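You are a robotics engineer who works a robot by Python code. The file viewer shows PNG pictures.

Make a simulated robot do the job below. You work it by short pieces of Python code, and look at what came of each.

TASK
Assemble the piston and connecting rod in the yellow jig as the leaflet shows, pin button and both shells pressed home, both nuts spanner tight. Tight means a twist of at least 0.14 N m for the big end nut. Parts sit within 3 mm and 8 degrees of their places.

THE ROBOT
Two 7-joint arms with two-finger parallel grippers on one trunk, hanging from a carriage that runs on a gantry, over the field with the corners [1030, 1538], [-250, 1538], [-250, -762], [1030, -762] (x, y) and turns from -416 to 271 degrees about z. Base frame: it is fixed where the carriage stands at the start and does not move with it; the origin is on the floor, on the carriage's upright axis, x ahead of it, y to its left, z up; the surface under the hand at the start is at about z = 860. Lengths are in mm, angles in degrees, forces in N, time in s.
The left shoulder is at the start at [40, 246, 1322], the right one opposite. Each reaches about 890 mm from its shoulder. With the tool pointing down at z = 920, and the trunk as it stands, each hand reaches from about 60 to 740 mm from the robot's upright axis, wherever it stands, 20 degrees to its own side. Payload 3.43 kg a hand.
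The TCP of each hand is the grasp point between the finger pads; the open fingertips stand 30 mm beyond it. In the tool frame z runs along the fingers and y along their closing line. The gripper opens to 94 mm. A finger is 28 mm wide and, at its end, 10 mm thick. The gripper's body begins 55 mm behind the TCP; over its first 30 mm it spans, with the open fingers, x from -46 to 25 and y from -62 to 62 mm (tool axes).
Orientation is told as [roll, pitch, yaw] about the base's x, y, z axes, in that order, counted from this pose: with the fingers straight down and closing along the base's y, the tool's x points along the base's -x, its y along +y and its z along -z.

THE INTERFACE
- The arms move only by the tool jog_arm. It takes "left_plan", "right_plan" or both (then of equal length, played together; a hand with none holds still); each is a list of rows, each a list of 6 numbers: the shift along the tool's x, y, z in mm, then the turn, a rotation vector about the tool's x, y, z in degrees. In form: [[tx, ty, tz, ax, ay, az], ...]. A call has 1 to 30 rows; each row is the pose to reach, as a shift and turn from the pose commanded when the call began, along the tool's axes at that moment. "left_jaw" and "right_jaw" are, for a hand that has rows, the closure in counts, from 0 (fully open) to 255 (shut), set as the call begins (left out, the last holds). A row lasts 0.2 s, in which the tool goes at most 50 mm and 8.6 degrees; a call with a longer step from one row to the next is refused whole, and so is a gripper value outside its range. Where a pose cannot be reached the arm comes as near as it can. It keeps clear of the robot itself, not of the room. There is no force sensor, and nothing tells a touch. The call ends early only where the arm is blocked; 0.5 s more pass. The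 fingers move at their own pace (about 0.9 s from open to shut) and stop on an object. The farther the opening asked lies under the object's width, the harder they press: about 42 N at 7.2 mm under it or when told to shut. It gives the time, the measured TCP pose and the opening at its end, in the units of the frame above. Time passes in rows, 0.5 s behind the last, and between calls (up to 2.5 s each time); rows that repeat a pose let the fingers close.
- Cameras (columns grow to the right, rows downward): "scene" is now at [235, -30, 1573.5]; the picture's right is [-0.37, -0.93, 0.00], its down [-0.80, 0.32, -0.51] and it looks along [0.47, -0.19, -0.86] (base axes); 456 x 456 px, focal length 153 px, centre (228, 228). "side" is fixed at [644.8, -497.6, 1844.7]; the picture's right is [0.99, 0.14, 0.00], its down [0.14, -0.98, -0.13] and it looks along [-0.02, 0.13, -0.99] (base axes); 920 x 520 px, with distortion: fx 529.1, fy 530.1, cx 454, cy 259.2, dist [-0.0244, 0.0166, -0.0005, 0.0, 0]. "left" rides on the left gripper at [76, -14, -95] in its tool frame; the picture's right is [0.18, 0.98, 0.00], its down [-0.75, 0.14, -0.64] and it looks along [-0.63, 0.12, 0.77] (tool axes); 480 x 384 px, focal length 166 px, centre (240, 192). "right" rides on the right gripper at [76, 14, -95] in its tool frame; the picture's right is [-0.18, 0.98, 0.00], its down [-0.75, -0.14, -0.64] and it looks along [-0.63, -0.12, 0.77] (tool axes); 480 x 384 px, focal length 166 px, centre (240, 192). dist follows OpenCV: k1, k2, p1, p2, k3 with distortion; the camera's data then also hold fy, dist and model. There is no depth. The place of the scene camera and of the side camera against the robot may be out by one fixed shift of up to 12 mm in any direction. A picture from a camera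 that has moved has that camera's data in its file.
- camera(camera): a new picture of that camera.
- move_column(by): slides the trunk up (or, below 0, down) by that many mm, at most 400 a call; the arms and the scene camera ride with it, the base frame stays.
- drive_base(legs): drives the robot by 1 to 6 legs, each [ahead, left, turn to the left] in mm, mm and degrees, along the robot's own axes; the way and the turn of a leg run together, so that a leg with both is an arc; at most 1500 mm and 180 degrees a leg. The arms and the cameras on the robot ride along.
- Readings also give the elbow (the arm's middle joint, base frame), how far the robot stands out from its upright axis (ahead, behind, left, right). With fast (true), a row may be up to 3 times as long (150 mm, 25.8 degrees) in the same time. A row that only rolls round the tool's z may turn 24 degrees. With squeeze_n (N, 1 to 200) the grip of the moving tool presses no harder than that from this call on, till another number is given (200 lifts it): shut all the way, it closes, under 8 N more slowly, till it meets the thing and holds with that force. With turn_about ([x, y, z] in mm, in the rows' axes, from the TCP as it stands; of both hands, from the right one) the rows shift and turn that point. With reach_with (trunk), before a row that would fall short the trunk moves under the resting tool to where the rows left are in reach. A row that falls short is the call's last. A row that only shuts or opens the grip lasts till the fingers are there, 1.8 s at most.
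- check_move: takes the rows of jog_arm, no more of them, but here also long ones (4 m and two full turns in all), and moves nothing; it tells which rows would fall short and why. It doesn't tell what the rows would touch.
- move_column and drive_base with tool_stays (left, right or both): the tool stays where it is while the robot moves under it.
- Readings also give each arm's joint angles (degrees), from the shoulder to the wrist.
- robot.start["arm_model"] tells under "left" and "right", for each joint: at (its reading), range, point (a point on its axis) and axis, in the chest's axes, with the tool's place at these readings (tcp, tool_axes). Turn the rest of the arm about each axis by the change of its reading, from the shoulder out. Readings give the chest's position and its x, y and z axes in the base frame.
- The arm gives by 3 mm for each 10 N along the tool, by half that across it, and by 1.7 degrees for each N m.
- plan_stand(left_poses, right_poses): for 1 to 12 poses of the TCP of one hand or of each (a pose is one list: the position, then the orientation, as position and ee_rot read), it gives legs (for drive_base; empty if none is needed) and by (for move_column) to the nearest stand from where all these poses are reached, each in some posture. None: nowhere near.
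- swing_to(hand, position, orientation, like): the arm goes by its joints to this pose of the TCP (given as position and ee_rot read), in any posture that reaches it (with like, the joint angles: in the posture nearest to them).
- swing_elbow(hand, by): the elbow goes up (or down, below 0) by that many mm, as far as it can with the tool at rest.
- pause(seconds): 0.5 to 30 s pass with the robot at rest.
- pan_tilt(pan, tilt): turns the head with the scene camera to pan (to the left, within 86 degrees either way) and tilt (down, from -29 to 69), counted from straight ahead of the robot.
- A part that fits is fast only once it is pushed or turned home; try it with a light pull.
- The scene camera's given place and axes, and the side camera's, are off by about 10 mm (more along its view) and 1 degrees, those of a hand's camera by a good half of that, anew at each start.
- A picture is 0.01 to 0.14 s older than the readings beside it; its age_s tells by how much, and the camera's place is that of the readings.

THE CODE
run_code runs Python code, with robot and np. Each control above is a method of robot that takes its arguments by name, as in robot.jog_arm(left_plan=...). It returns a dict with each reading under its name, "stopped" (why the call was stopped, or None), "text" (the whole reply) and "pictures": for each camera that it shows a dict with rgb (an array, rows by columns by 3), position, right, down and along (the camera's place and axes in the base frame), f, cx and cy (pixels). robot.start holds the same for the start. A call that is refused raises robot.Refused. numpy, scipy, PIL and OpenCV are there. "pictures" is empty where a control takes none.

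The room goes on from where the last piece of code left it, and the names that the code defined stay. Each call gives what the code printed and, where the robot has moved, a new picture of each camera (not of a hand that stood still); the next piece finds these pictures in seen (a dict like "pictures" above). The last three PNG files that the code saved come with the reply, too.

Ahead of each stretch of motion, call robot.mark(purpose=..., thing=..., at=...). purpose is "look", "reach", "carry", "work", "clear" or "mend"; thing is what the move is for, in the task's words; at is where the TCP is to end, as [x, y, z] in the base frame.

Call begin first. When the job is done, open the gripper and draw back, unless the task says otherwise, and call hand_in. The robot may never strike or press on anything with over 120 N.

Request:
begin()

```text
The code runs in /workdir/runs/start0.
clock: 0.0
left_position: [460.7, -51.9, 1172.1]
left_ee_rot: [0.0, 0.0, 0.0]
left_finger_gap: 93.9
left_joint angles: [133.0, -5.2, -124.9, 91.8, -49.0, 41.7, -171.1]
left_elbow: [298.7, 192.7, 1537.4]
right_position: [451.9, -472.4, 1222.9]
right_ee_rot: [0.0, 0.0, 0.1]
right_finger_gap: 94.5
right_joint angles: [-23.2, 130.7, 19.0, 97.3, -74.3, 35.1, 117.5]
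right_elbow: [153.3, -499.3, 1518.7]
trunk travel left (down, up): [-475.0, 306.0]
robot x, y, heading: [1.5, -2.3, -0.4]
stands out: [509.0, 94.0, 310.0, 577.0]
chest position: [-1.2, 0.7, 1321.8]
chest axes: [[1.0, 0.0, 0.0], [0.0, 1.0, 0.0], [0.0, 0.0, 1.0]]
head pan, tilt: [-21.8, 59.6]
at 0 s; pictures: scene, right, left, side
```

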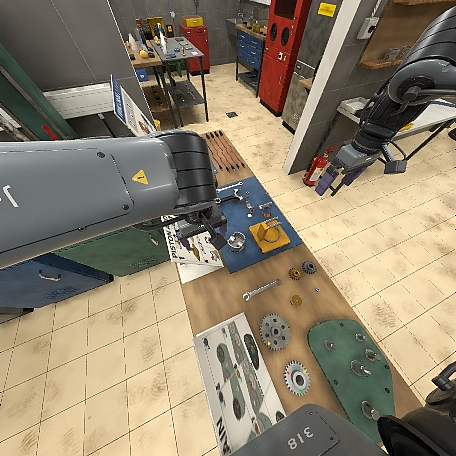

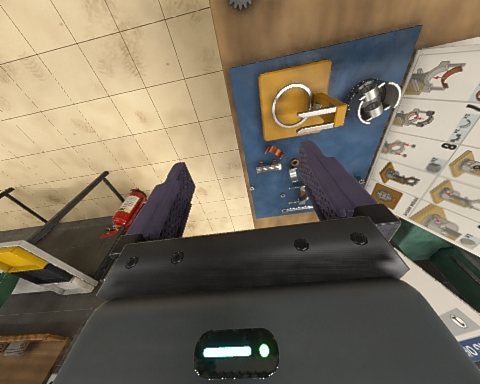

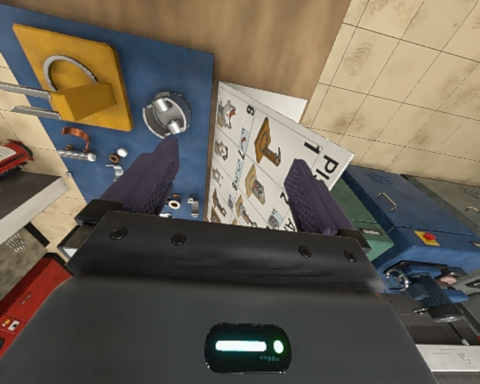

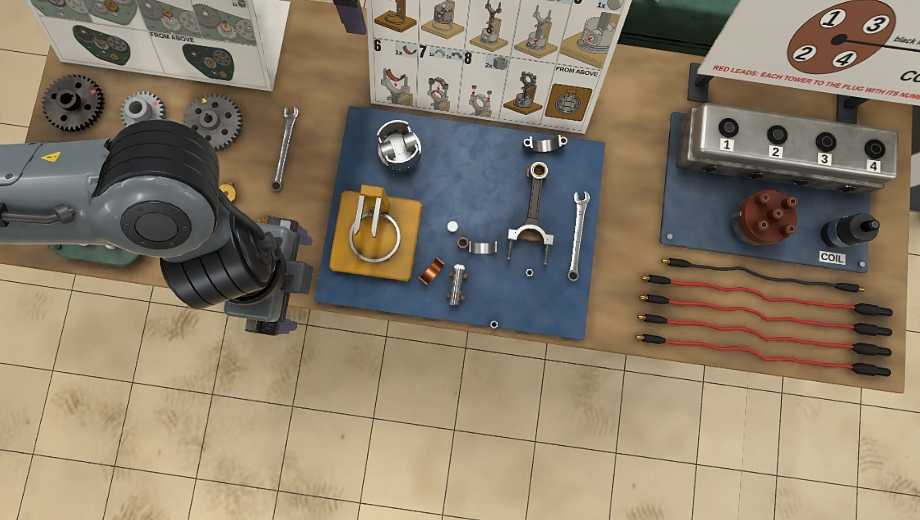

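```python
from PIL import Image
import cv2, json
print(robot.start.keys())
for k,v in robot.start.items():
    if k not in('pictures','text'): print(k, v)
P=robot.start['pictures']
for k,v in P.items():
    print(k,{a:b for a,b in v.items() if a!='rgb'})
def crop(im,box,s,name):
    if isinstance(im,dict): im=im['rgb']
    x0,y0,x1,y1=box
    c=Image.fromarray(np.asarray(im).astype(np.uint8)).crop(box).resize((int((x1-x0)*s),int((y1-y0)*s)),Image.LANCZOS)
    c.save(name)
crop(P['side'],(310,90,630,350),4,'a.png')
crop(P['side'],(350,0,650,140),5,'b.png')
crop(P['right'],(220,0,480,260),4,'c.png')
```

```text
dict_keys(['stopped', 'text', 'clock', 'left_position', 'left_ee_rot', 'left_finger_gap', 'left_joint angles', 'left_elbow', 'right_position', 'right_ee_rot', 'right_finger_gap', 'right_joint angles', 'right_elbow', 'trunk travel left (down, up)', 'robot x, y, heading', 'stands out', 'chest position', 'chest axes', 'head pan, tilt', 'pictures', 'arm_model'])
stopped None
clock 0.0
left_position [460.7, -51.9, 1172.1]
left_ee_rot [0.0, 0.0, 0.0]
left_finger_gap 93.9
left_joint angles [133.0, -5.2, -124.9, 91.8, -49.0, 41.7, -171.1]
left_elbow [298.7, 192.7, 1537.4]
right_position [451.9, -472.4, 1222.9]
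right_ee_rot [0.0, 0.0, 0.1]
right_finger_gap 94.5
right_joint angles [-23.2, 130.7, 19.0, 97.3, -74.3, 35.1, 117.5]
right_elbow [153.3, -499.3, 1518.7]
trunk travel left (down, up) [-475.0, 306.0]
robot x, y, heading [1.5, -2.3, -0.4]
stands out [509.0, 94.0, 310.0, 577.0]
chest position [-1.2, 0.7, 1321.8]
chest axes [[1.0, 0.0, 0.0], [0.0, 1.0, 0.0], [0.0, 0.0, 1.0]]
head pan, tilt [-21.8, 59.6]
arm_model {'left': {'at': [133.01, -5.2, -124.88, 91.76, -49.02, 41.66, -171.07], 'range': [[-66.0, 170.0], [-23.0, 147.0], [-147.0, 147.0], [2.0, 144.0], [-84.0, 84.0], [-115.0, 115.0], [-172.0, 172.0]], 'point': [[40.0, 173.2, 0.0], [40.0, 246.2, 0.0], [114.0, 237.0, 69.1], [297.2, 189.9, 215.5], [409.0, -44.0, 97.8], [460.3, -52.2, 39.4], [460.3, -52.2, -15.6]], 'axis': [[0.0, -1.0, 0.0], [-0.6821, 0.0, 0.7312], [-0.7282, 0.0906, -0.6793], [0.5975, 0.5695, -0.5645], [-0.7382, 0.1156, -0.6646], [0.1554, 0.9879, -0.0007], [0.0002, 0.0007, 1.0]], 'slides': [False, False, False, False, False, False, False], 'tcp': [460.2, -52.3, -150.6], 'tool_axes': [[-1.0, 0.0001, 0.0002], [0.0001, 1.0, -0.0007], [-0.0002, -0.0007, -1.0]]}, 'right': {'at': [-23.2, 130.66, 18.96, 97.29, -74.33, 35.14, 117.48], 'range': [[-66.0, 170.0], [-23.0, 147.0], [-147.0, 147.0], [2.0, 144.0], [-84.0, 84.0], [-115.0, 115.0], [-172.0, 172.0]], 'point': [[40.0, -173.2, 0.0], [40.0, -246.2, 0.0], [66.1, -323.3, 60.9], [157.2, -496.6, 198.4], [431.1, -432.5, 153.9], [451.8, -472.4, 90.0], [451.8, -472.4, 35.0]], 'axis': [[0.0, -1.0, 0.0], [-0.9192, 0.0, 0.3939], [0.2567, -0.7585, 0.5989], [-0.0161, 0.6163, 0.7874], [0.3773, -0.7255, 0.5756], [0.8872, 0.4614, 0.0001], [0.0, 0.0, -1.0]], 'slides': [False, False, False, False, False, False, False], 'tcp': [451.8, -472.4, -100.0], 'tool_axes': [[-1.0, 0.0, 0.0],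 [0.0, 1.0, 0.0], [0.0, 0.0, -1.0]]}}
scene {'position': array([ 235. ,  -30. , 1573.5]), 'right': array([-0.3715, -0.9284,  0.    ]), 'down': array([-0.8011,  0.3206, -0.5055]), 'along': array([ 0.4693, -0.1878, -0.8628]), 'f': 153.0, 'cx': 228.0, 'cy': 228.0, 'age_s': 0.02}
right {'position': array([ 375.4, -458.4, 1317.1]), 'right': array([ 1.830e-01,  9.831e-01, -6.000e-04]), 'down': array([ 0.7531, -0.1398,  0.6429]), 'along': array([ 0.632, -0.118, -0.766]), 'f': 165.8, 'cx': 240.0, 'cy': 192.0, 'age_s': 0.032}
left {'position': array([ 384.7,  -67.3, 1266.2]), 'right': array([-1.833e-01,  9.830e-01,  6.000e-04]), 'down': array([0.7545, 0.1403, 0.6412]), 'along': array([ 0.6302,  0.118 , -0.7674]), 'f': 165.8, 'cx': 240.0, 'cy': 192.0, 'age_s': 0.038}
side {'position': array([ 644.8, -497.6, 1844.7]), 'right': array([0.9903, 0.1387, 0.    ]), 'down': array([ 0.1375, -0.9817, -0.132 ]), 'along': array([-0.0183,  0.1307, -0.9912]), 'f': 529.1, 'cx': 454.0, 'cy': 259.2, 'fy': 530.1, 'dist': array([-0.0244,  0.0166, -0.0005,  0.    ,  0.    ]), 'model': 'radial', 'age_s': 0.03}
at 0 s; pictures: a.png, b.png, c.png
```

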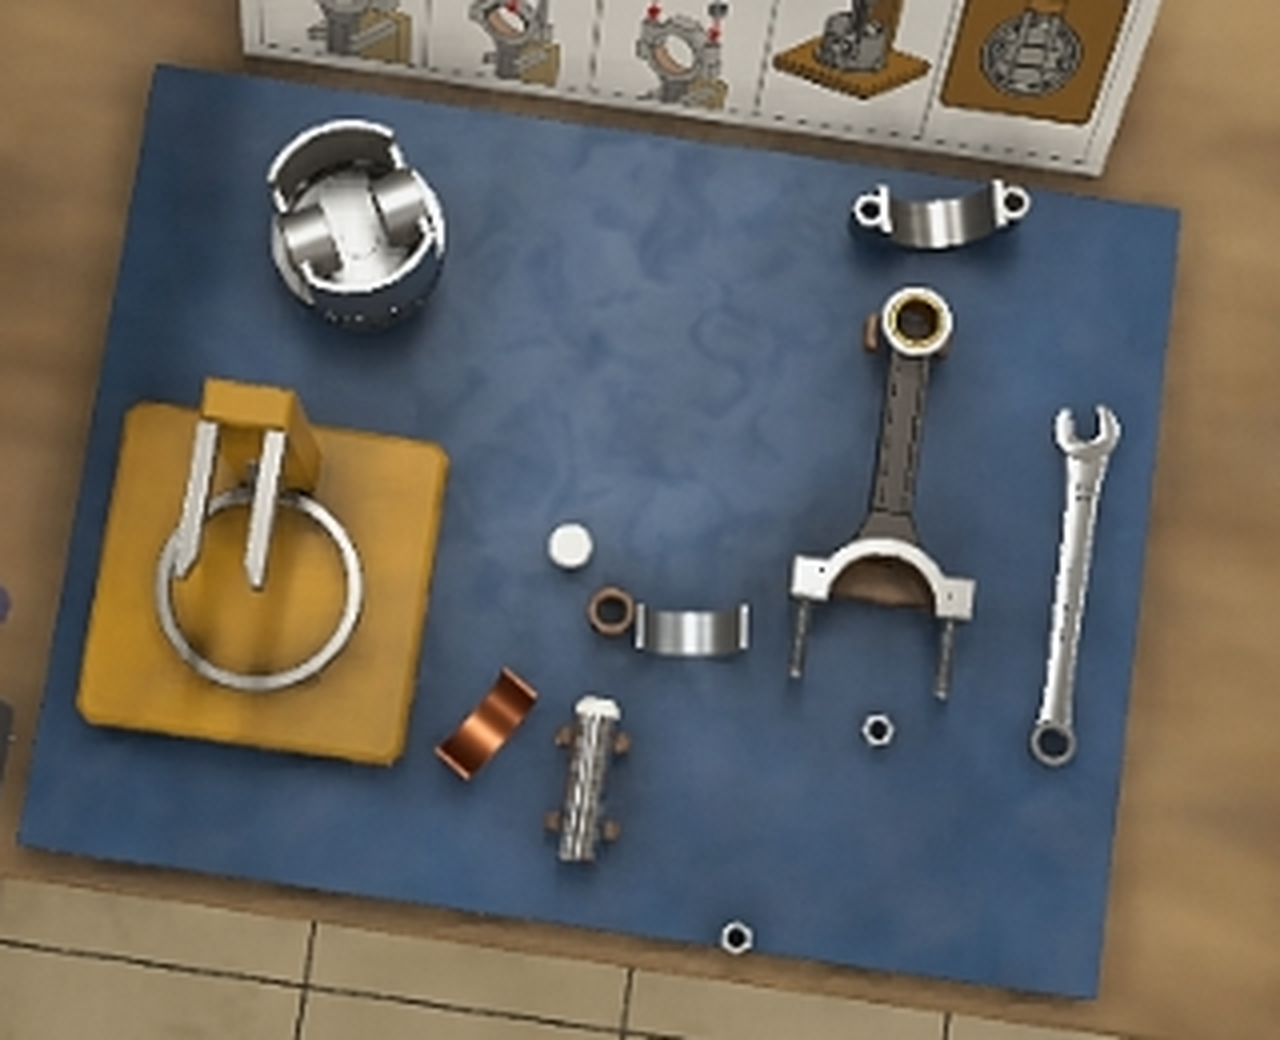

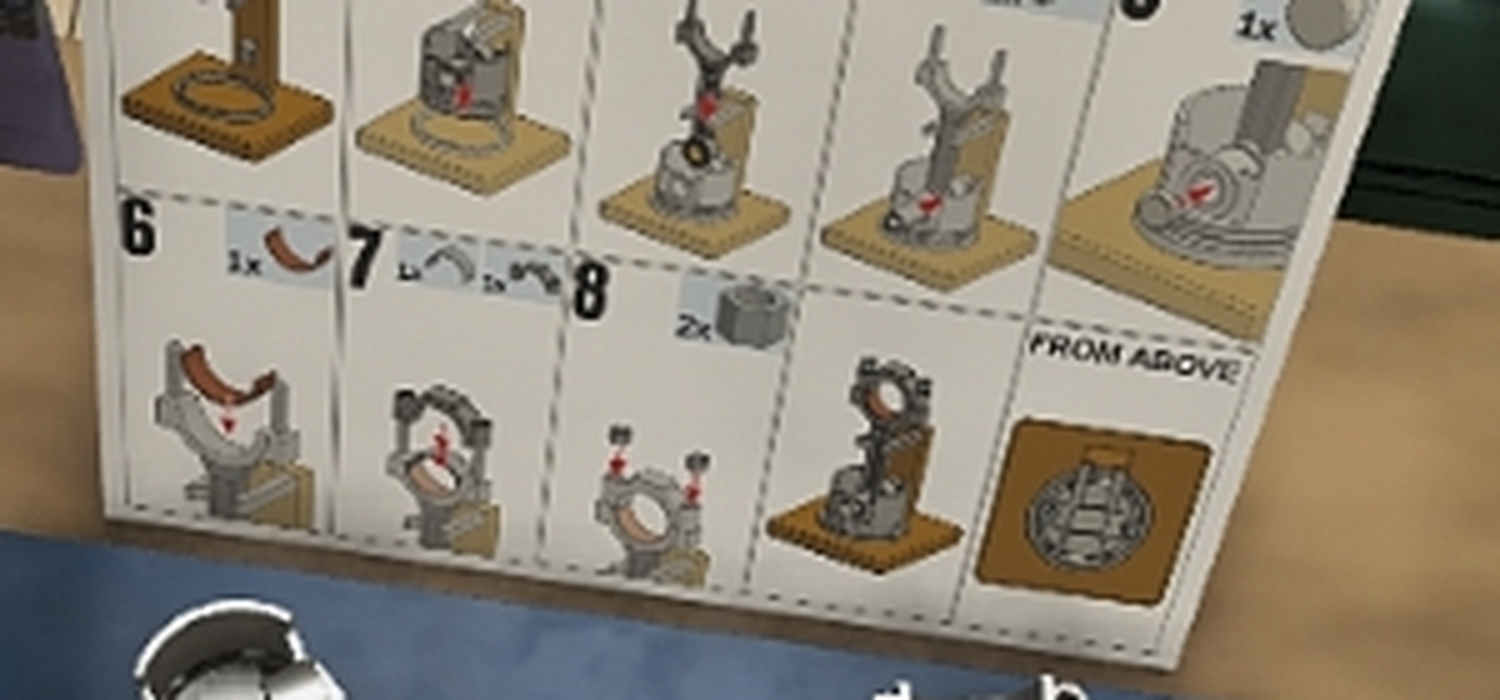

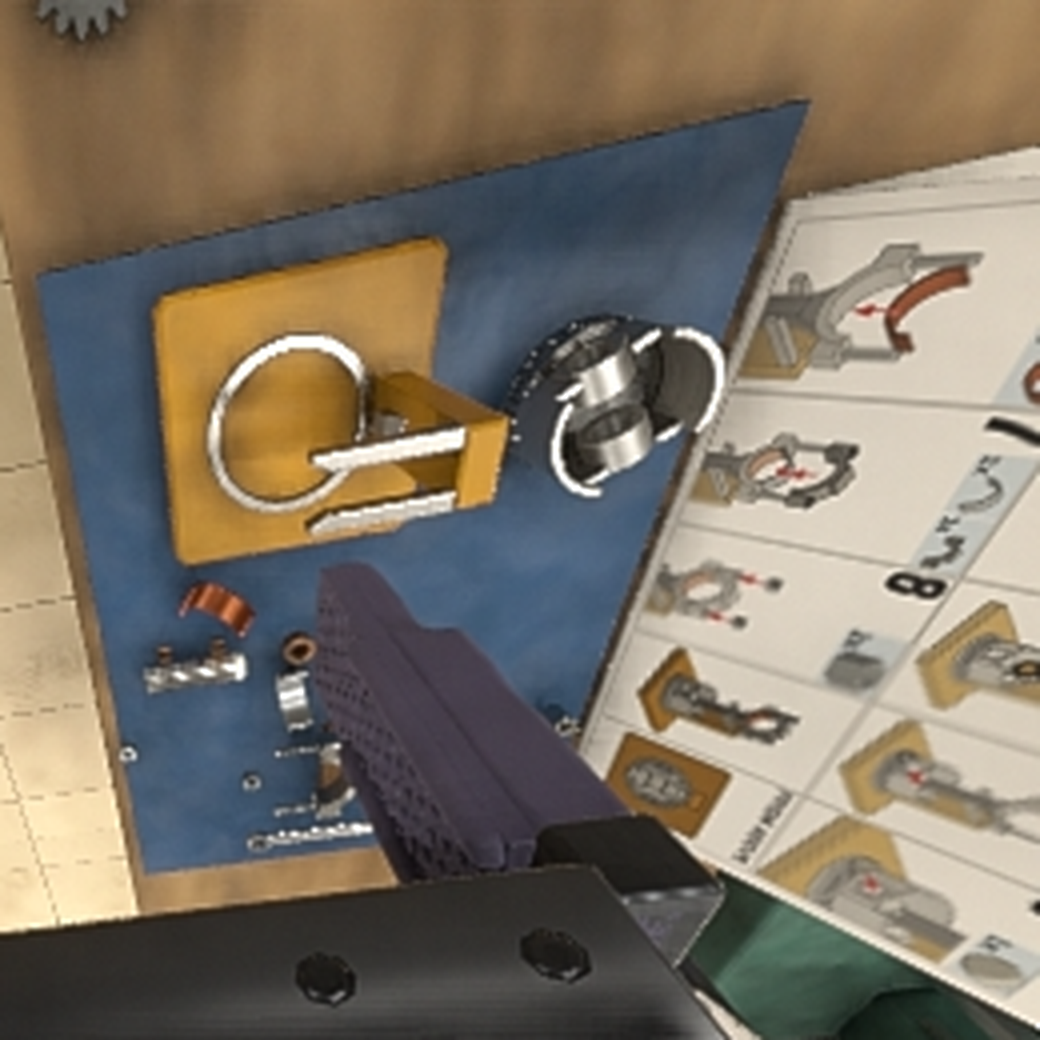

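```python
crop(P['left'],(0,0,360,240),4,'a.png')
crop(P['scene'],(150,160,330,300),7,'b.png')
c=Image.fromarray(P['right']['rgb']).crop((350,30,480,260)).resize((130*6,230*6),Image.LANCZOS).rotate(90,expand=True); c.save('c.png')
```

```text
at 0 s; pictures: a.png, b.png, c.png
```

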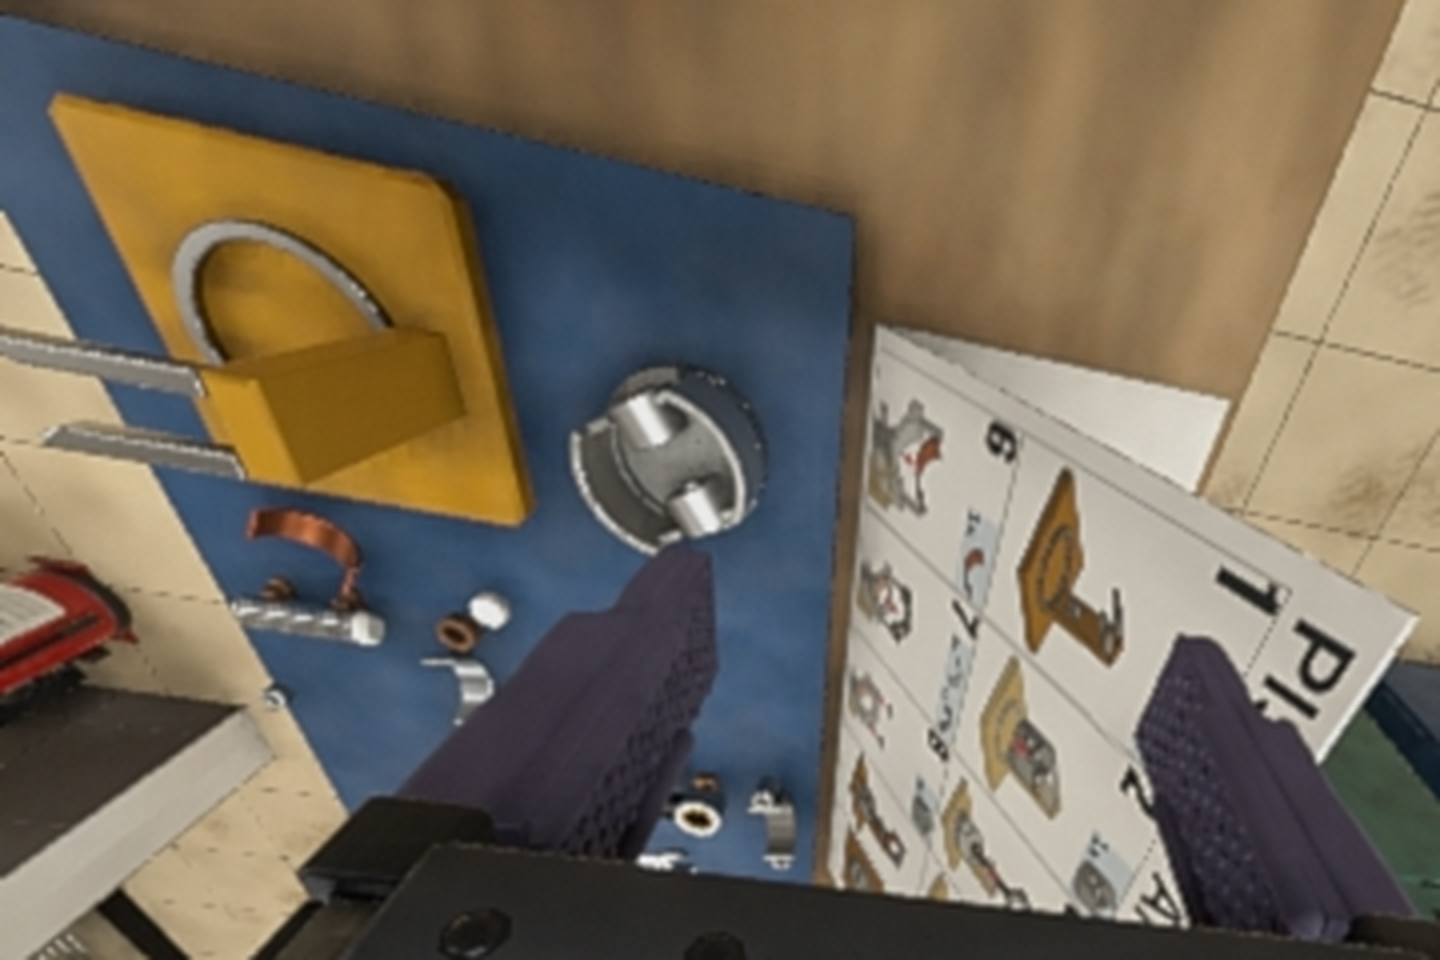

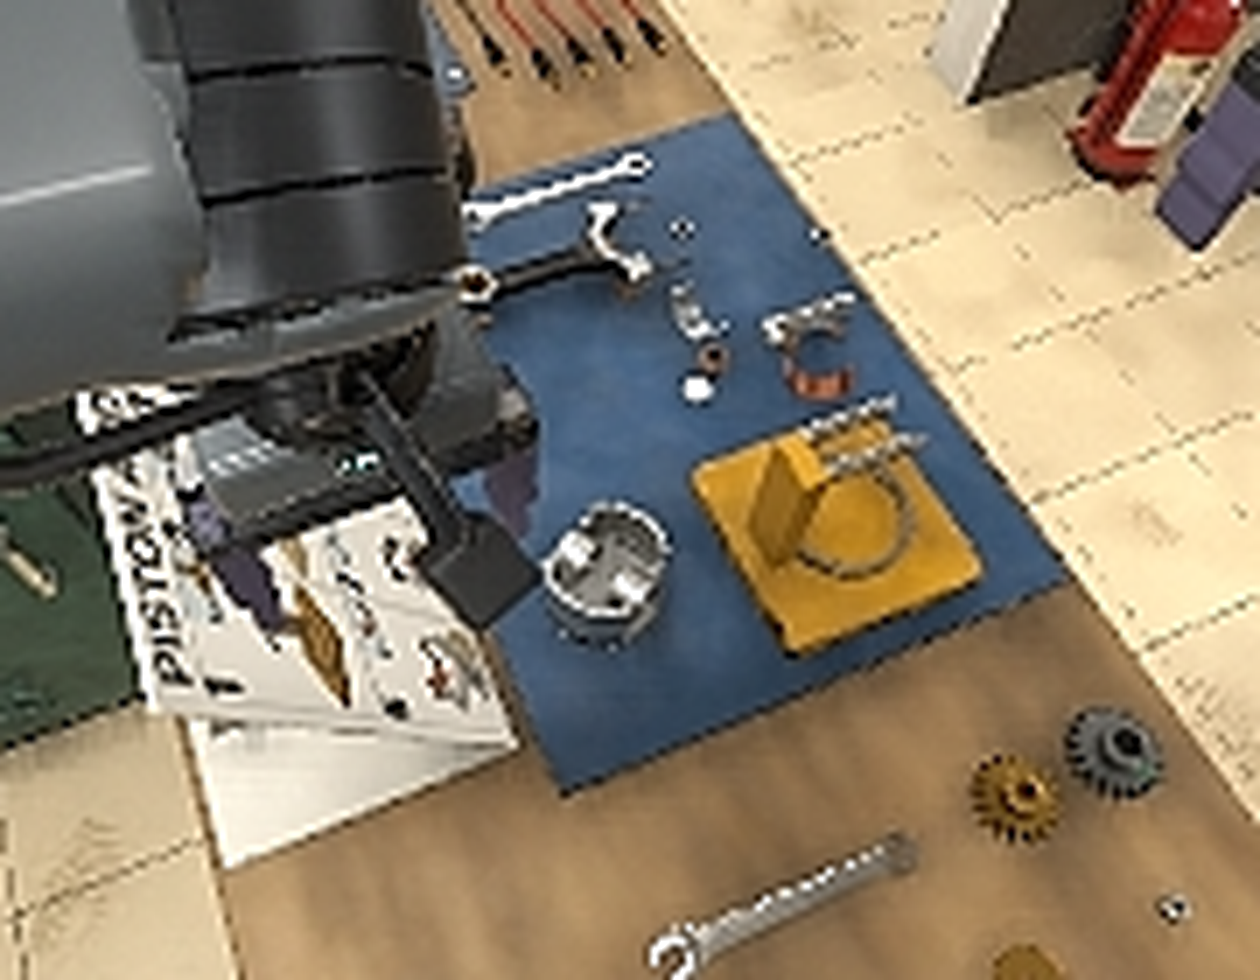

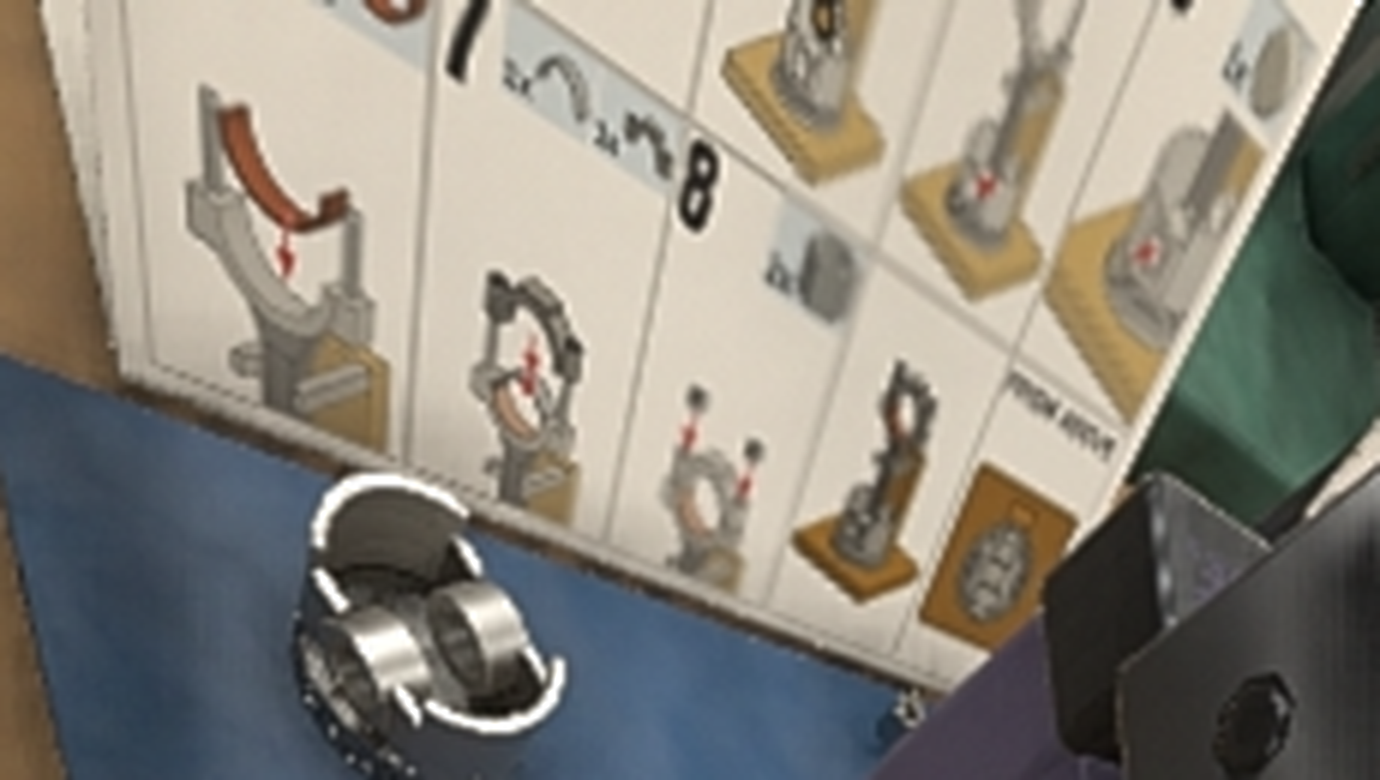

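```python
from scipy.spatial.transform import Rotation as Rot
from scipy.optimize import least_squares
from PIL import ImageDraw
np.set_printoptions(precision=2,suppress=True,linewidth=150)
def camR(c): return np.array([c['right'],c['down'],c['along']],float)
def ray(c,u,v):
    fx=c['f']; fy=c.get('fy',fx)
    x=(u-c['cx'])/fx; y=(v-c['cy'])/fy
    if 'dist' in c:
        K=np.array([[fx,0,c['cx']],[0,fy,c['cy']],[0,0,1]])
        x,y=cv2.undistortPoints(np.array([[[u,v]]],float),K,np.array(c['dist'],float))[0,0]
    d=camR(c).T@np.array([x,y,1.]); return np.array(c['position'],float),d/np.linalg.norm(d)
def onz(c,u,v,z):
    o,d=ray(c,u,v); return o+d*(z-o[2])/d[2]
def proj(c,p):
    p=np.atleast_2d(np.array(p,float))
    q=(p-np.array(c['position']))@camR(c).T
    x=q[:,0]/q[:,2]; y=q[:,1]/q[:,2]
    if 'dist' in c:
        k1,k2,p1,p2,k3=c['dist']; r2=x*x+y*y; s=1+k1*r2+k2*r2**2+k3*r2**3
        x,y=x*s+2*p1*x*y+p2*(r2+2*x*x), y*s+p1*(r2+2*y*y)+2*p2*x*y
    return np.c_[x*c['f']+c['cx'],y*c.get('fy',c['f'])+c['cy']]
def tri(obs):
    A=np.zeros((3,3));b=np.zeros(3)
    for c,u,v in obs:
        o,d=ray(c,u,v); M=np.eye(3)-np.outer(d,d); A+=M;b+=M@o
    p=np.linalg.solve(A,b)
    return p,[np.round(proj(c,p)[0]-[u,v],1) for c,u,v in obs]
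S=P['side'];L=P['left'];R_=P['right'];SC=P['scene']
sa=lambda x,y:(310+x/4,90+y/4)
la=lambda x,y:(x/4,y/4)
ra=lambda x,y:(220+x/4,y/4)
ca=lambda x,y:(150+x/7,160+y/7)
pts={'mat BL':[(S,*sa(157,64)),(L,*la(852,215)),(R_,*ra(808,100)),(SC,*ca(562,797))],
'mat FL':[(S,*sa(18,843)),(R_,*ra(38,273)),(SC,*ca(1066,580))],
'mat FR':[(S,*sa(1096,998)),(R_,*ra(143,873)),(SC,*ca(735,115))],
'post top BL':[(S,*sa(206,380)),(L,*la(260,378)),(R_,*ra(506,415))],
'post top BR':[(S,*sa(292,389)),(L,*la(303,484)),(R_,*ra(495,501))],
'prong L tip':[(S,*sa(180,576)),(R_,*ra(311,459))],
'prong R tip':[(S,*sa(257,587)),(L,*la(43,436)),(R_,*ra(309,527))],
'button':[(S,*sa(571,546)),(L,*la(488,610)),(SC,*ca(697,388))],
'ring':[(S,*sa(611,610)),(L,*la(455,632)),(R_,*ra(299,650)),(SC,*ca(712,355))],
'nut1':[(S,*sa(736,937)),(L,*la(275,698)),(R_,*ra(128,753)),(SC,*ca(818,236))],
'nut2':[(S,*sa(877,729)),(R_,*ra(251,781)),(SC,*ca(683,228))],
'small end':[(S,*sa(917,320)),(L,*la(698,817)),(SC,*ca(476,283))],
'leaflet top L':[(L,*la(1417,615)),(SC,*ca(150,708))],
}
for k,o in pts.items(): print(k,*tri(o))
for k,(x,y) in dict(matBL=(157,64),matBR=(1180,210),matFL=(18,843),matFR=(1096,998),jFL=(80,720),jFR=(400,766),jBR=(450,445),jBL=(128,402),ringc=(259,590),piston=(360,235),sp_open=(1087,430),sp_ring=(1053,742),pin0=(597,697),pin1=(576,860),capL=(869,209),capR=(1013,202),boltL=(795,678),boltR=(941,698),cu0=(452,764),cu1=(521,685),ag0=(639,628),ag1=(745,628)).items():
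    print(k,onz(S,*sa(x,y),870))
```

```text
mat BL [ 392.12 -108.74  875.74] [array([2.8, 2.9]), array([ 3.6, -0.5]), array([ 5.2, -5.6]), array([ 1. , -1.2])]
mat FL [ 392.41 -482.28  896.85] [array([1.2, 0.6]), array([ 0.6, -1.8]), array([ 0.2, -0.2])]
mat FR [ 882.72 -483.57  889.67] [array([2.8, 0.9]), array([1.7, 2. ]), array([1.2, 1.8])]
post top BL [ 468.62 -291.85 1011.34] [array([2.4, 2.3]), array([-1.5, -0.8]), array([ 3.2, -2.5])]
post top BR [ 503.38 -290.87 1013.66] [array([2., 2.]), array([-1.2, -0. ]), array([ 2.6, -2.2])]
prong L tip [ 470.17 -374.75 1022.58] [array([0.2, 2.3]), array([ 2.3, -0.8])]
prong R tip [ 501.36 -372.57 1014.1 ] [array([1.5, 1.8]), array([-1.6, -0.6]), array([ 1.9, -1.3])]
button [ 619.83 -312.2   903.25] [array([ 1.8, -1.2]), array([-0.4,  2.1]), array([0.9, 1.3])]
ring [ 644.38 -341.45  895.62] [array([2.9, 1.2]), array([-0.3,  2. ]), array([2.2, 0.2]), array([1.4, 1.7])]
nut1 [ 720.02 -477.82  894.92] [array([3.3, 0.3]), array([-1. ,  1.7]), array([1.5, 1. ]), array([1.3, 2. ])]
nut2 [ 770.92 -377.75  897.18] [array([3.3, 0.7]), array([2.1, 1.7]), array([1.5, 1.6])]
small end [ 761.1  -190.88  919.58] [array([ 2. , -1.2]), array([0.8, 2.8]), array([1.6, 1.7])]
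leaflet top L [ 450.23   82.14 1087.64] [array([-0.2,  1. ]), array([0.1, 0.3])]
matBL [ 384.32 -101.23  870.  ]
matBR [ 882.62 -105.49  870.  ]
matFL [ 382.94 -481.12  870.  ]
matFR [ 882.3  -482.38  870.  ]
jFL [ 401.7  -421.01  870.  ]
jFR [ 552.01 -421.47  870.  ]
jBR [ 552.69 -268.31  870.  ]
jBL [ 398.6  -268.79  870.  ]
ringc [ 474.4  -349.18  870.  ]
piston [ 494.95 -172.66  870.  ]
sp_open [ 849.72 -219.27  870.  ]
sp_ring [ 849.89 -368.57  870.  ]
pin0 [ 637.76 -377.07  870.  ]
pin1 [ 638.56 -453.02  870.  ]
capL [ 734.58 -126.    870.  ]
capR [ 802.65 -112.84  870.  ]
boltL [ 727.67 -355.52  870.  ]
boltR [ 796.03 -355.4   870.  ]
cu0 [ 575.68 -417.22  870.  ]
cu1 [ 602.04 -376.42  870.  ]
ag0 [ 652.71 -342.32  870.  ]
ag1 [ 701.64 -335.47  870.  ]
at 0 s; pictures: none, as the robot has not moved
```

```python
def zoom(im,box,s,name=None,pts=None,lines=None,step=10,interp=cv2.INTER_CUBIC,gamma=1.0):
    # pixel-centre coordinates: pixel i covers [i-0.5,i+0.5]
    if isinstance(im,dict): im=im['rgb']
    x0,y0,x1,y1=box
    M=np.array([[s,0,-x0*s],[0,s,-y0*s]],float)
    c=cv2.warpAffine(np.ascontiguousarray(im),M,(int((x1-x0)*s),int((y1-y0)*s)),flags=interp)
    if gamma!=1: c=(255*(c/255.)**gamma).astype(np.uint8)
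    I=Image.fromarray(c); d=ImageDraw.Draw(I)
    for x in range(int(np.ceil(x0/step)*step),int(x1)+1,step):
        d.line([((x-x0)*s,0),((x-x0)*s,8)],fill=(255,0,0)); d.text(((x-x0)*s+2,8),str(x),fill=(255,255,0))
    for y in range(int(np.ceil(y0/step)*step),int(y1)+1,step):
        d.line([(0,(y-y0)*s),(8,(y-y0)*s)],fill=(255,0,0)); d.text((10,(y-y0)*s-5),str(y),fill=(255,255,0))
    if pts is not None:
        for u,v in pts:
            X,Y=(u-x0)*s,(v-y0)*s; d.ellipse([X-2,Y-2,X+2,Y+2],fill=(255,0,255))
    if lines is not None:
        cols=[(255,0,0),(0,255,0),(0,255,255),(255,0,255),(255,255,0)]
        for i,l in enumerate(lines):
            col=cols[i%5]
            if isinstance(l,tuple): l,col=l
            d.line([((u-x0)*s,(v-y0)*s) for u,v in l],fill=col,width=1)
    if name: I.save(name)
    return I
zoom(R_,(250,50,410,150),9,'a.png')
zoom(L,(0,15,200,145),7,'b.png')
zoom(S,(320,110,440,290),7,'c.png')
```

```text
at 0 s; pictures: a.png, b.png, c.png
```

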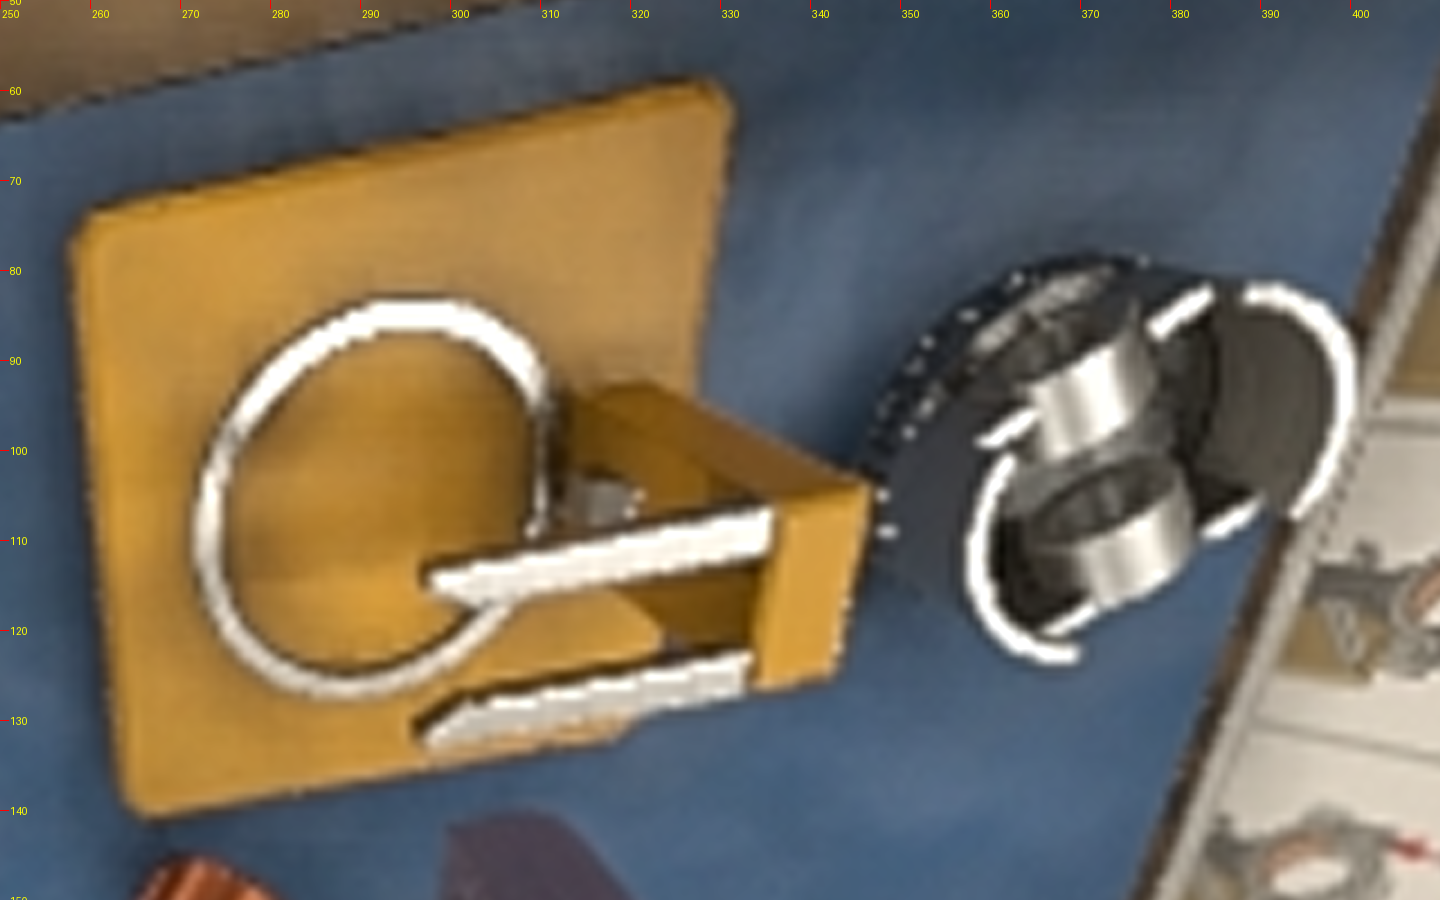

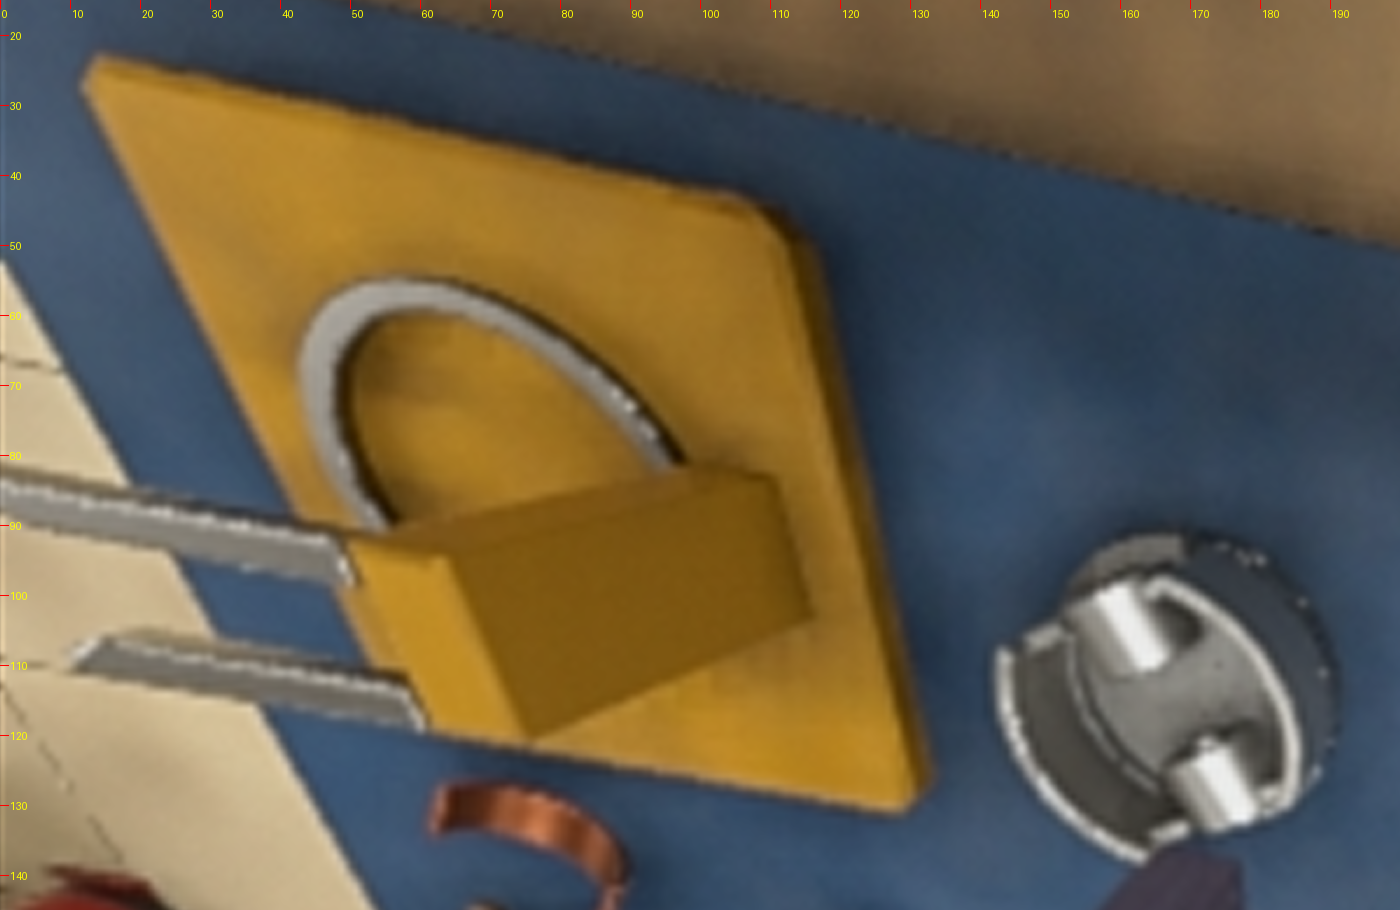

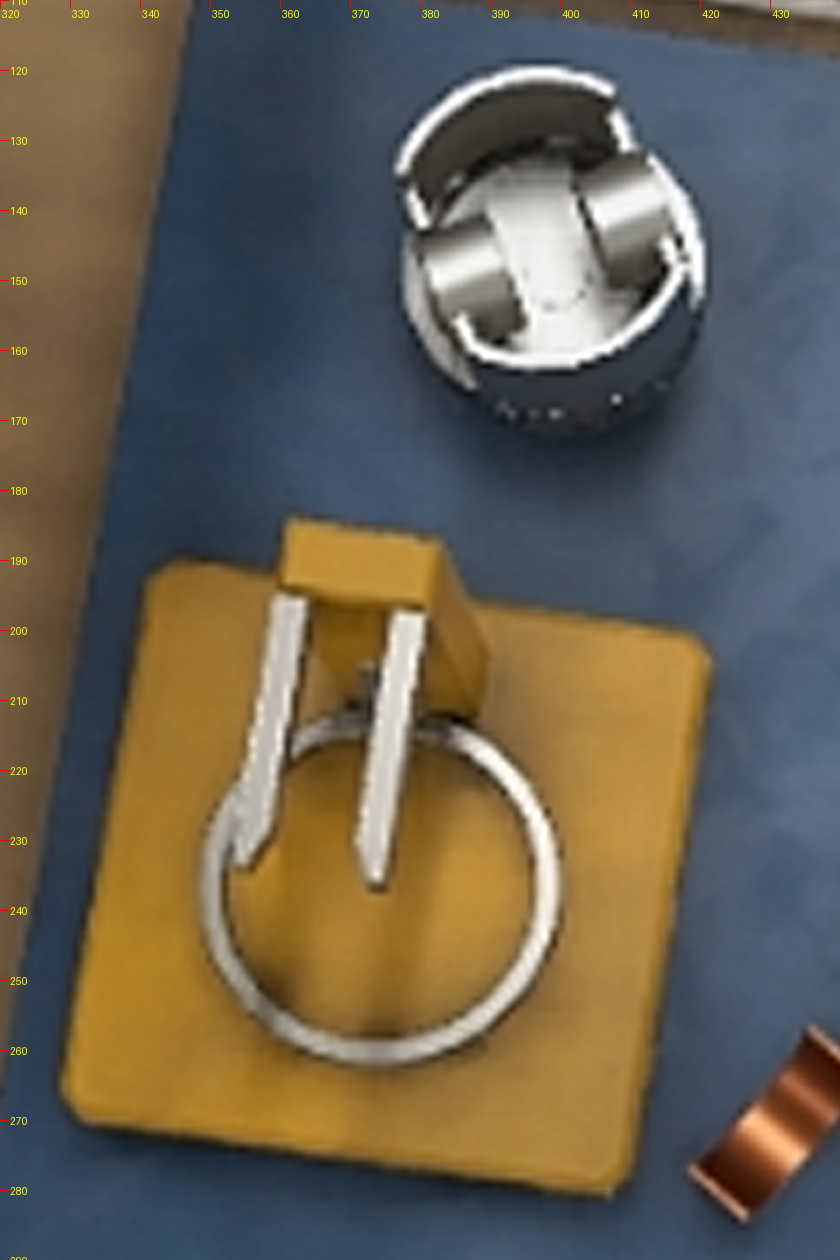

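```python
IM={'S0':('side',S),'L0':('left',L),'R0':('right',R_),'C0':('scene',SC)}
CAL={k:np.zeros(6) for k in('side','left','right','scene')}
def corr(c,x):
    Rm=camR(c); U,_,Vt=np.linalg.svd(Rm); Rm=U@Vt
    c2=dict(c); c2['position']=np.array(c['position'])+Rm.T@x[:3]
    Rn=Rot.from_rotvec(np.radians(x[3:6])).as_matrix().T@Rm
    c2['right'],c2['down'],c2['along']=Rn
    return c2
h=lambda f,x,y:tuple(np.array(f(x,y))-0.5)
zr=lambda x,y:(250+x/9,50+y/9); zl=lambda x,y:(x/7,15+y/7); zs=lambda x,y:(320+x/7,110+y/7)
OBS={
'matBL':{'S0':h(sa,157,64),'L0':h(la,852,215),'R0':h(ra,808,100),'C0':h(ca,562,797)},
'matFL':{'S0':h(sa,18,843),'R0':h(ra,38,273),'C0':h(ca,1066,580)},
'matFR':{'S0':h(sa,1096,998),'R0':h(ra,143,873),'C0':h(ca,735,115)},
'postBL':{'S0':zs(286,518),'L0':zl(450,553),'R0':zr(870,483)},
'postBR':{'S0':zs(440,539),'L0':zl(528,738),'R0':zr(833,678)},
'postFL':{'S0':zs(277,589),'L0':zl(343,538),'R0':zr(775,500)},
'postFR':{'S0':zs(428,610),'L0':zl(425,730),'R0':zr(750,692)},
'prongL':{'S0':zs(234,866),'R0':zr(424,573)},
'prongR':{'S0':zs(385,887),'L0':zl(70,668),'R0':zr(426,748)},
'button':{'S0':h(sa,571,546),'L0':h(la,488,608),'C0':h(ca,697,388)},
'ring':{'S0':h(sa,611,610),'L0':h(la,453,630),'R0':h(ra,299,650),'C0':h(ca,712,355)},
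'nut1':{'S0':h(sa,736,937),'L0':h(la,275,698),'R0':h(ra,128,753),'C0':h(ca,818,236)},
'nut2':{'S0':h(sa,877,729),'R0':h(ra,251,781),'C0':h(ca,683,228)},
'small':{'S0':h(sa,917,320),'L0':h(la,698,817),'C0':h(ca,476,283)},
'spring':{'S0':h(sa,1053,742),'R0':h(ra,258,843),'C0':h(ca,636,163)},
'leafBL':{'S0':h(sa,243,52),'L0':h(la,876,324),'R0':h(ra,790,200),'C0':h(ca,519,746)},
'leafTL':{'L0':h(la,1417,615),'C0':h(ca,150,708)},
'leafBack':{'L0':h(la,1229,400),'C0':h(ca,224,868)},
}
def BA(OBS,extra=None,verbose=True):
    names=list(OBS); cams=list(CAL); ims=list(IM)
    p0=[tri([(corr(IM[i][1],CAL[IM[i][0]]),*uv) for i,uv in OBS[n].items()])[0] for n in names]
    x0=np.r_[np.concatenate([CAL[c] for c in cams]),np.zeros(6*len(ims)),np.ravel(p0)]
    sig={'side':[6,6,10,.7,.7,.7],'scene':[6,6,10,.7,.7,.7],'left':[3,3,4,.4,.4,.4],'right':[3,3,4,.4,.4,.4]}
    def f(x):
        r=[];C={}
        for j,c in enumerate(cams): r+=list(x[6*j:6*j+6]/sig[c])
        for j,i in enumerate(ims):
            k=cams.index(IM[i][0]); e=x[24+6*j:30+6*j]
            r+=list(e/[.4,.4,.4,.08,.08,.08]); C[i]=corr(IM[i][1],x[6*k:6*k+6]+e)
        pp=x[24+6*len(ims):].reshape(-1,3)
        for n,p in zip(names,pp):
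            for i,uv in OBS[n].items(): r+=list((proj(C[i],p)[0]-uv)/0.5)
        if extra: r+=list(extra(dict(zip(names,pp))))
        return np.array(r)
    s=least_squares(f,x0,loss='soft_l1')
    x=s.x
    for j,c in enumerate(cams): CAL[c]=x[6*j:6*j+6].copy()
    pp=dict(zip(names,x[24+6*len(ims):].reshape(-1,3)))
    if verbose:
        print(CAL)
        for n in names: print(n,pp[n],{i:tuple(np.round(proj(corr(IM[i][1],CAL[IM[i][0]]+x[24+6*ims.index(i):30+6*ims.index(i)]),pp[n])[0]-uv,1).tolist()) for i,uv in OBS[n].items()})
    return pp
def ex(p):
    return [(p['matBL'][2]-p['matFL'][2])/.3,(p['matBL'][2]-p['matFR'][2])/.3,(p['postBL'][2]-p['postFR'][2])/.3,(p['postBR'][2]-p['postFL'][2])/.3,(p['postBR'][2]-p['postBL'][2])/.3,(p['prongL'][2]-p['prongR'][2])/.3,(p['nut1'][2]-p['nut2'][2])/.3,(p['leafBack'][2]-p['matBL'][2])/2,(p['matBL'][2]-862)/10]
PP=BA(OBS,ex)
```

```text
{'side': array([ 0.34, -1.29,  2.51, -0.65,  0.52, -0.04]), 'left': array([ 2.11,  0.29,  0.26, -0.25,  0.29,  0.2 ]), 'right': array([-2.12,  0.  , -0.63,  0.04,  0.17, -0.2 ]), 'scene': array([ 0.9 , -0.93, 37.78, -0.71,  0.82,  0.73])}
matBL [ 395.15 -111.43  867.99] {'S0': (-0.3, 0.1), 'L0': (0.2, 0.2), 'R0': (-0.1, -0.1), 'C0': (0.1, -0.5)}
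matFL [ 393.88 -488.46  868.01] {'S0': (0.4, 0.1), 'R0': (0.0, -0.3), 'C0': (0.1, 0.1)}
matFR [ 891.97 -490.19  867.98] {'S0': (-0.2, 0.2), 'R0': (0.3, 0.2), 'C0': (-0.4, -0.4)}
postBL [ 472.06 -293.11 1004.41] {'S0': (0.2, -0.3), 'L0': (-0.9, 0.1), 'R0': (0.3, -0.0)}
postBR [ 507.93 -293.09 1004.37] {'S0': (0.1, -0.3), 'L0': (-0.3, 0.5), 'R0': (-0.0, -0.4)}
postFL [ 472.32 -310.64 1004.39] {'S0': (-0.1, 0.1), 'L0': (0.1, -0.2), 'R0': (0.0, 0.3)}
postFR [ 508.07 -310.76 1004.61] {'S0': (0.2, 0.1), 'L0': (1.2, -0.4), 'R0': (-0.8, -0.1)}
prongL [ 473.08 -376.31 1006.54] {'S0': (-0.3, 0.1), 'R0': (0.2, 0.3)}
prongR [ 507.87 -375.85 1006.57] {'S0': (-0.3, -0.2), 'L0': (0.2, 0.0), 'R0': (-0.5, 0.2)}
button [ 625.68 -318.81  882.19] {'S0': (-0.1, 0.0), 'L0': (0.0, 0.2), 'C0': (0.0, 0.3)}
ring [ 647.96 -345.68  881.1 ] {'S0': (-0.1, 0.1), 'L0': (0.1, 0.6), 'R0': (0.1, -0.2), 'C0': (0.5, 0.3)}
nut1 [ 725.44 -484.63  877.69] {'S0': (0.5, -0.2), 'L0': (-0.2, -0.4), 'R0': (0.0, -0.1), 'C0': (0.6, 0.0)}
nut2 [ 776.44 -382.53  877.69] {'S0': (-0.0, 0.0), 'R0': (0.1, 0.1), 'C0': (0.0, 0.1)}
small [ 768.7  -196.07  901.37] {'S0': (0.0, 0.0), 'L0': (-0.2, 0.0), 'C0': (-0.4, 0.2)}
spring [ 857.33 -377.3   877.82] {'S0': (-0.0, 0.1), 'R0': (0.1, 0.2), 'C0': (-0.1, 0.2)}
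leafBL [434.88 -97.37 862.91] {'S0': (0.1, 0.0), 'L0': (-0.1, -0.3), 'R0': (0.1, 0.1), 'C0': (-0.2, -0.0)}
leafTL [ 436.59   55.21 1123.2 ] {'L0': (0.0, -0.0), 'C0': (-0.1, -0.1)}
leafBack [433.94  92.53 867.83] {'L0': (0.1, -0.0), 'C0': (0.0, -0.2)}
at 0 s; pictures: none, as the robot has not moved
```

```python
def CC(i): return corr(IM[i][1],CAL[IM[i][0]])
Sc=CC('S0')
for k,(x,y,z) in dict(ringL=(200,880,882),ringR=(562,880,882),ringF=(375,1066,882),pist_skT=(510,70,922),pist_skB=(580,362,922),bossL=(420,265,915),bossR=(672,190,915),sk1=(398,168,922),sk2=(612,92,922),sk3=(470,355,922),sk4=(690,265,922)).items():
    print(k,onz(Sc,*zs(x,y),z))
print('skirt end',tri([(Sc,*zs(398,172)),(CC('R0'),*zr(1245,292))]),tri([(Sc,*zs(614,94)),(CC('R0'),*zr(1295,513))]),tri([(Sc,*zs(692,262)),(CC('R0'),*zr(1078,655)),(CC('L0'),*zl(1148,858))]))
AM=robot.start['arm_model']
R0=np.diag([-1.,1,-1])
def rpy2R(r): return Rot.from_euler('xyz',r,degrees=True).as_matrix()@R0
def R2rpy(Rm): return Rot.from_matrix(Rm@R0.T).as_euler('xyz',degrees=True)
def rod(a,t):
    K=np.array([[0,-a[2],a[1]],[a[2],0,-a[0]],[-a[1],a[0],0]]); return np.eye(3)+np.sin(t)*K+(1-np.cos(t))*K@K
ARM={}
for hnd in('left','right'):
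    m=AM[hnd]; ax=np.array(m['axis']); ax/=np.linalg.norm(ax,axis=1)[:,None]
    U,_,Vt=np.linalg.svd(np.array(m['tool_axes']).T)
    ARM[hnd]=dict(at=np.array(m['at']),rng=np.array(m['range']),pt=np.array(m['point']),ax=ax,tcp=np.array(m['tcp']),R=U@Vt)
def fk(hnd,q,full=False):
    m=ARM[hnd]; Rm=np.eye(3); t=np.zeros(3); pts=[];axs=[]
    for i in range(7):
        p=Rm@m['pt'][i]+t; a=Rm@m['ax'][i]; pts.append(p);axs.append(a)
        Q=rod(a,np.radians(q[i]-m['at'][i])); Rm=Q@Rm; t=Q@(t-p)+p
    if full: return Rm@m['tcp']+t,Rm@m['R'],np.array(pts),np.array(axs)
    return Rm@m['tcp']+t,Rm@m['R']
for hnd in ARM:
    p,Rm,pts,axs=fk(hnd,np.zeros(7),True); print(hnd,p,Rm,pts,axs,sep='\n')
```

```text
ringL [ 439.58 -363.1   882.  ]
ringR [ 533.63 -349.84  882.  ]
ringF [ 492.72 -405.14  882.  ]
pist_skT [ 492.96 -148.31  922.  ]
pist_skB [ 522.61 -222.71  922.  ]
bossL [ 476.79 -200.87  915.  ]
bossR [ 538.39 -171.81  915.  ]
sk1 [ 468.41 -178.36  922.  ]
sk2 [ 519.97 -150.46  922.  ]
sk3 [ 494.45 -224.83  922.  ]
sk4 [ 546.72 -193.37  922.  ]
skirt end (array([ 470.08, -182.13,  929.94]), [array([-0., -0.]), array([-0.,  0.])]) (array([ 520.96, -152.63,  928.09]), [array([-0.2, -0.3]), array([-0.4,  0.2])]) (array([ 547.05, -193.51,  927.95]), [array([-0.3, -0.6]), array([-0.6,  0.3]), array([0., 0.])])
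left
[  39.94  246.29 -889.94]
[[-1. -0. -0.]
 [-0.  1.  0.]
 [ 0.  0. -1.]]
[[  40.    173.2     0.  ]
 [  40.    246.2     0.  ]
 [  40.05  246.21 -101.66]
 [  71.4   246.23 -338.79]
 [  40.04  246.22 -621.78]
 [  40.03  246.31 -699.94]
 [  40.02  246.28 -754.94]]
[[ 0. -1.  0.]
 [ 1.  0.  0.]
 [-0. -0.  1.]
 [ 0. -1. -0.]
 [ 1.  0. -0.]
 [ 0. -1. -0.]
 [ 0. -0.  1.]]
right
[  40.19 -246.3  -890.06]
[[-1. -0.  0.]
 [-0.  1. -0.]
 [-0. -0. -1.]]
[[  40.   -173.2     0.  ]
 [  40.   -246.2     0.  ]
 [  40.01 -246.23 -101.66]
 [  71.3  -246.25 -338.85]
 [  40.12 -246.33 -621.94]
 [  40.15 -246.29 -700.06]
 [  40.16 -246.29 -755.06]]
[[ 0. -1.  0.]
 [-1.  0. -0.]
 [ 0. -0. -1.]
 [-0. -1.  0.]
 [-1. -0. -0.]
 [-0. -1.  0.]
 [ 0. -0. -1.]]
at 0 s; pictures: none, as the robot has not moved
```

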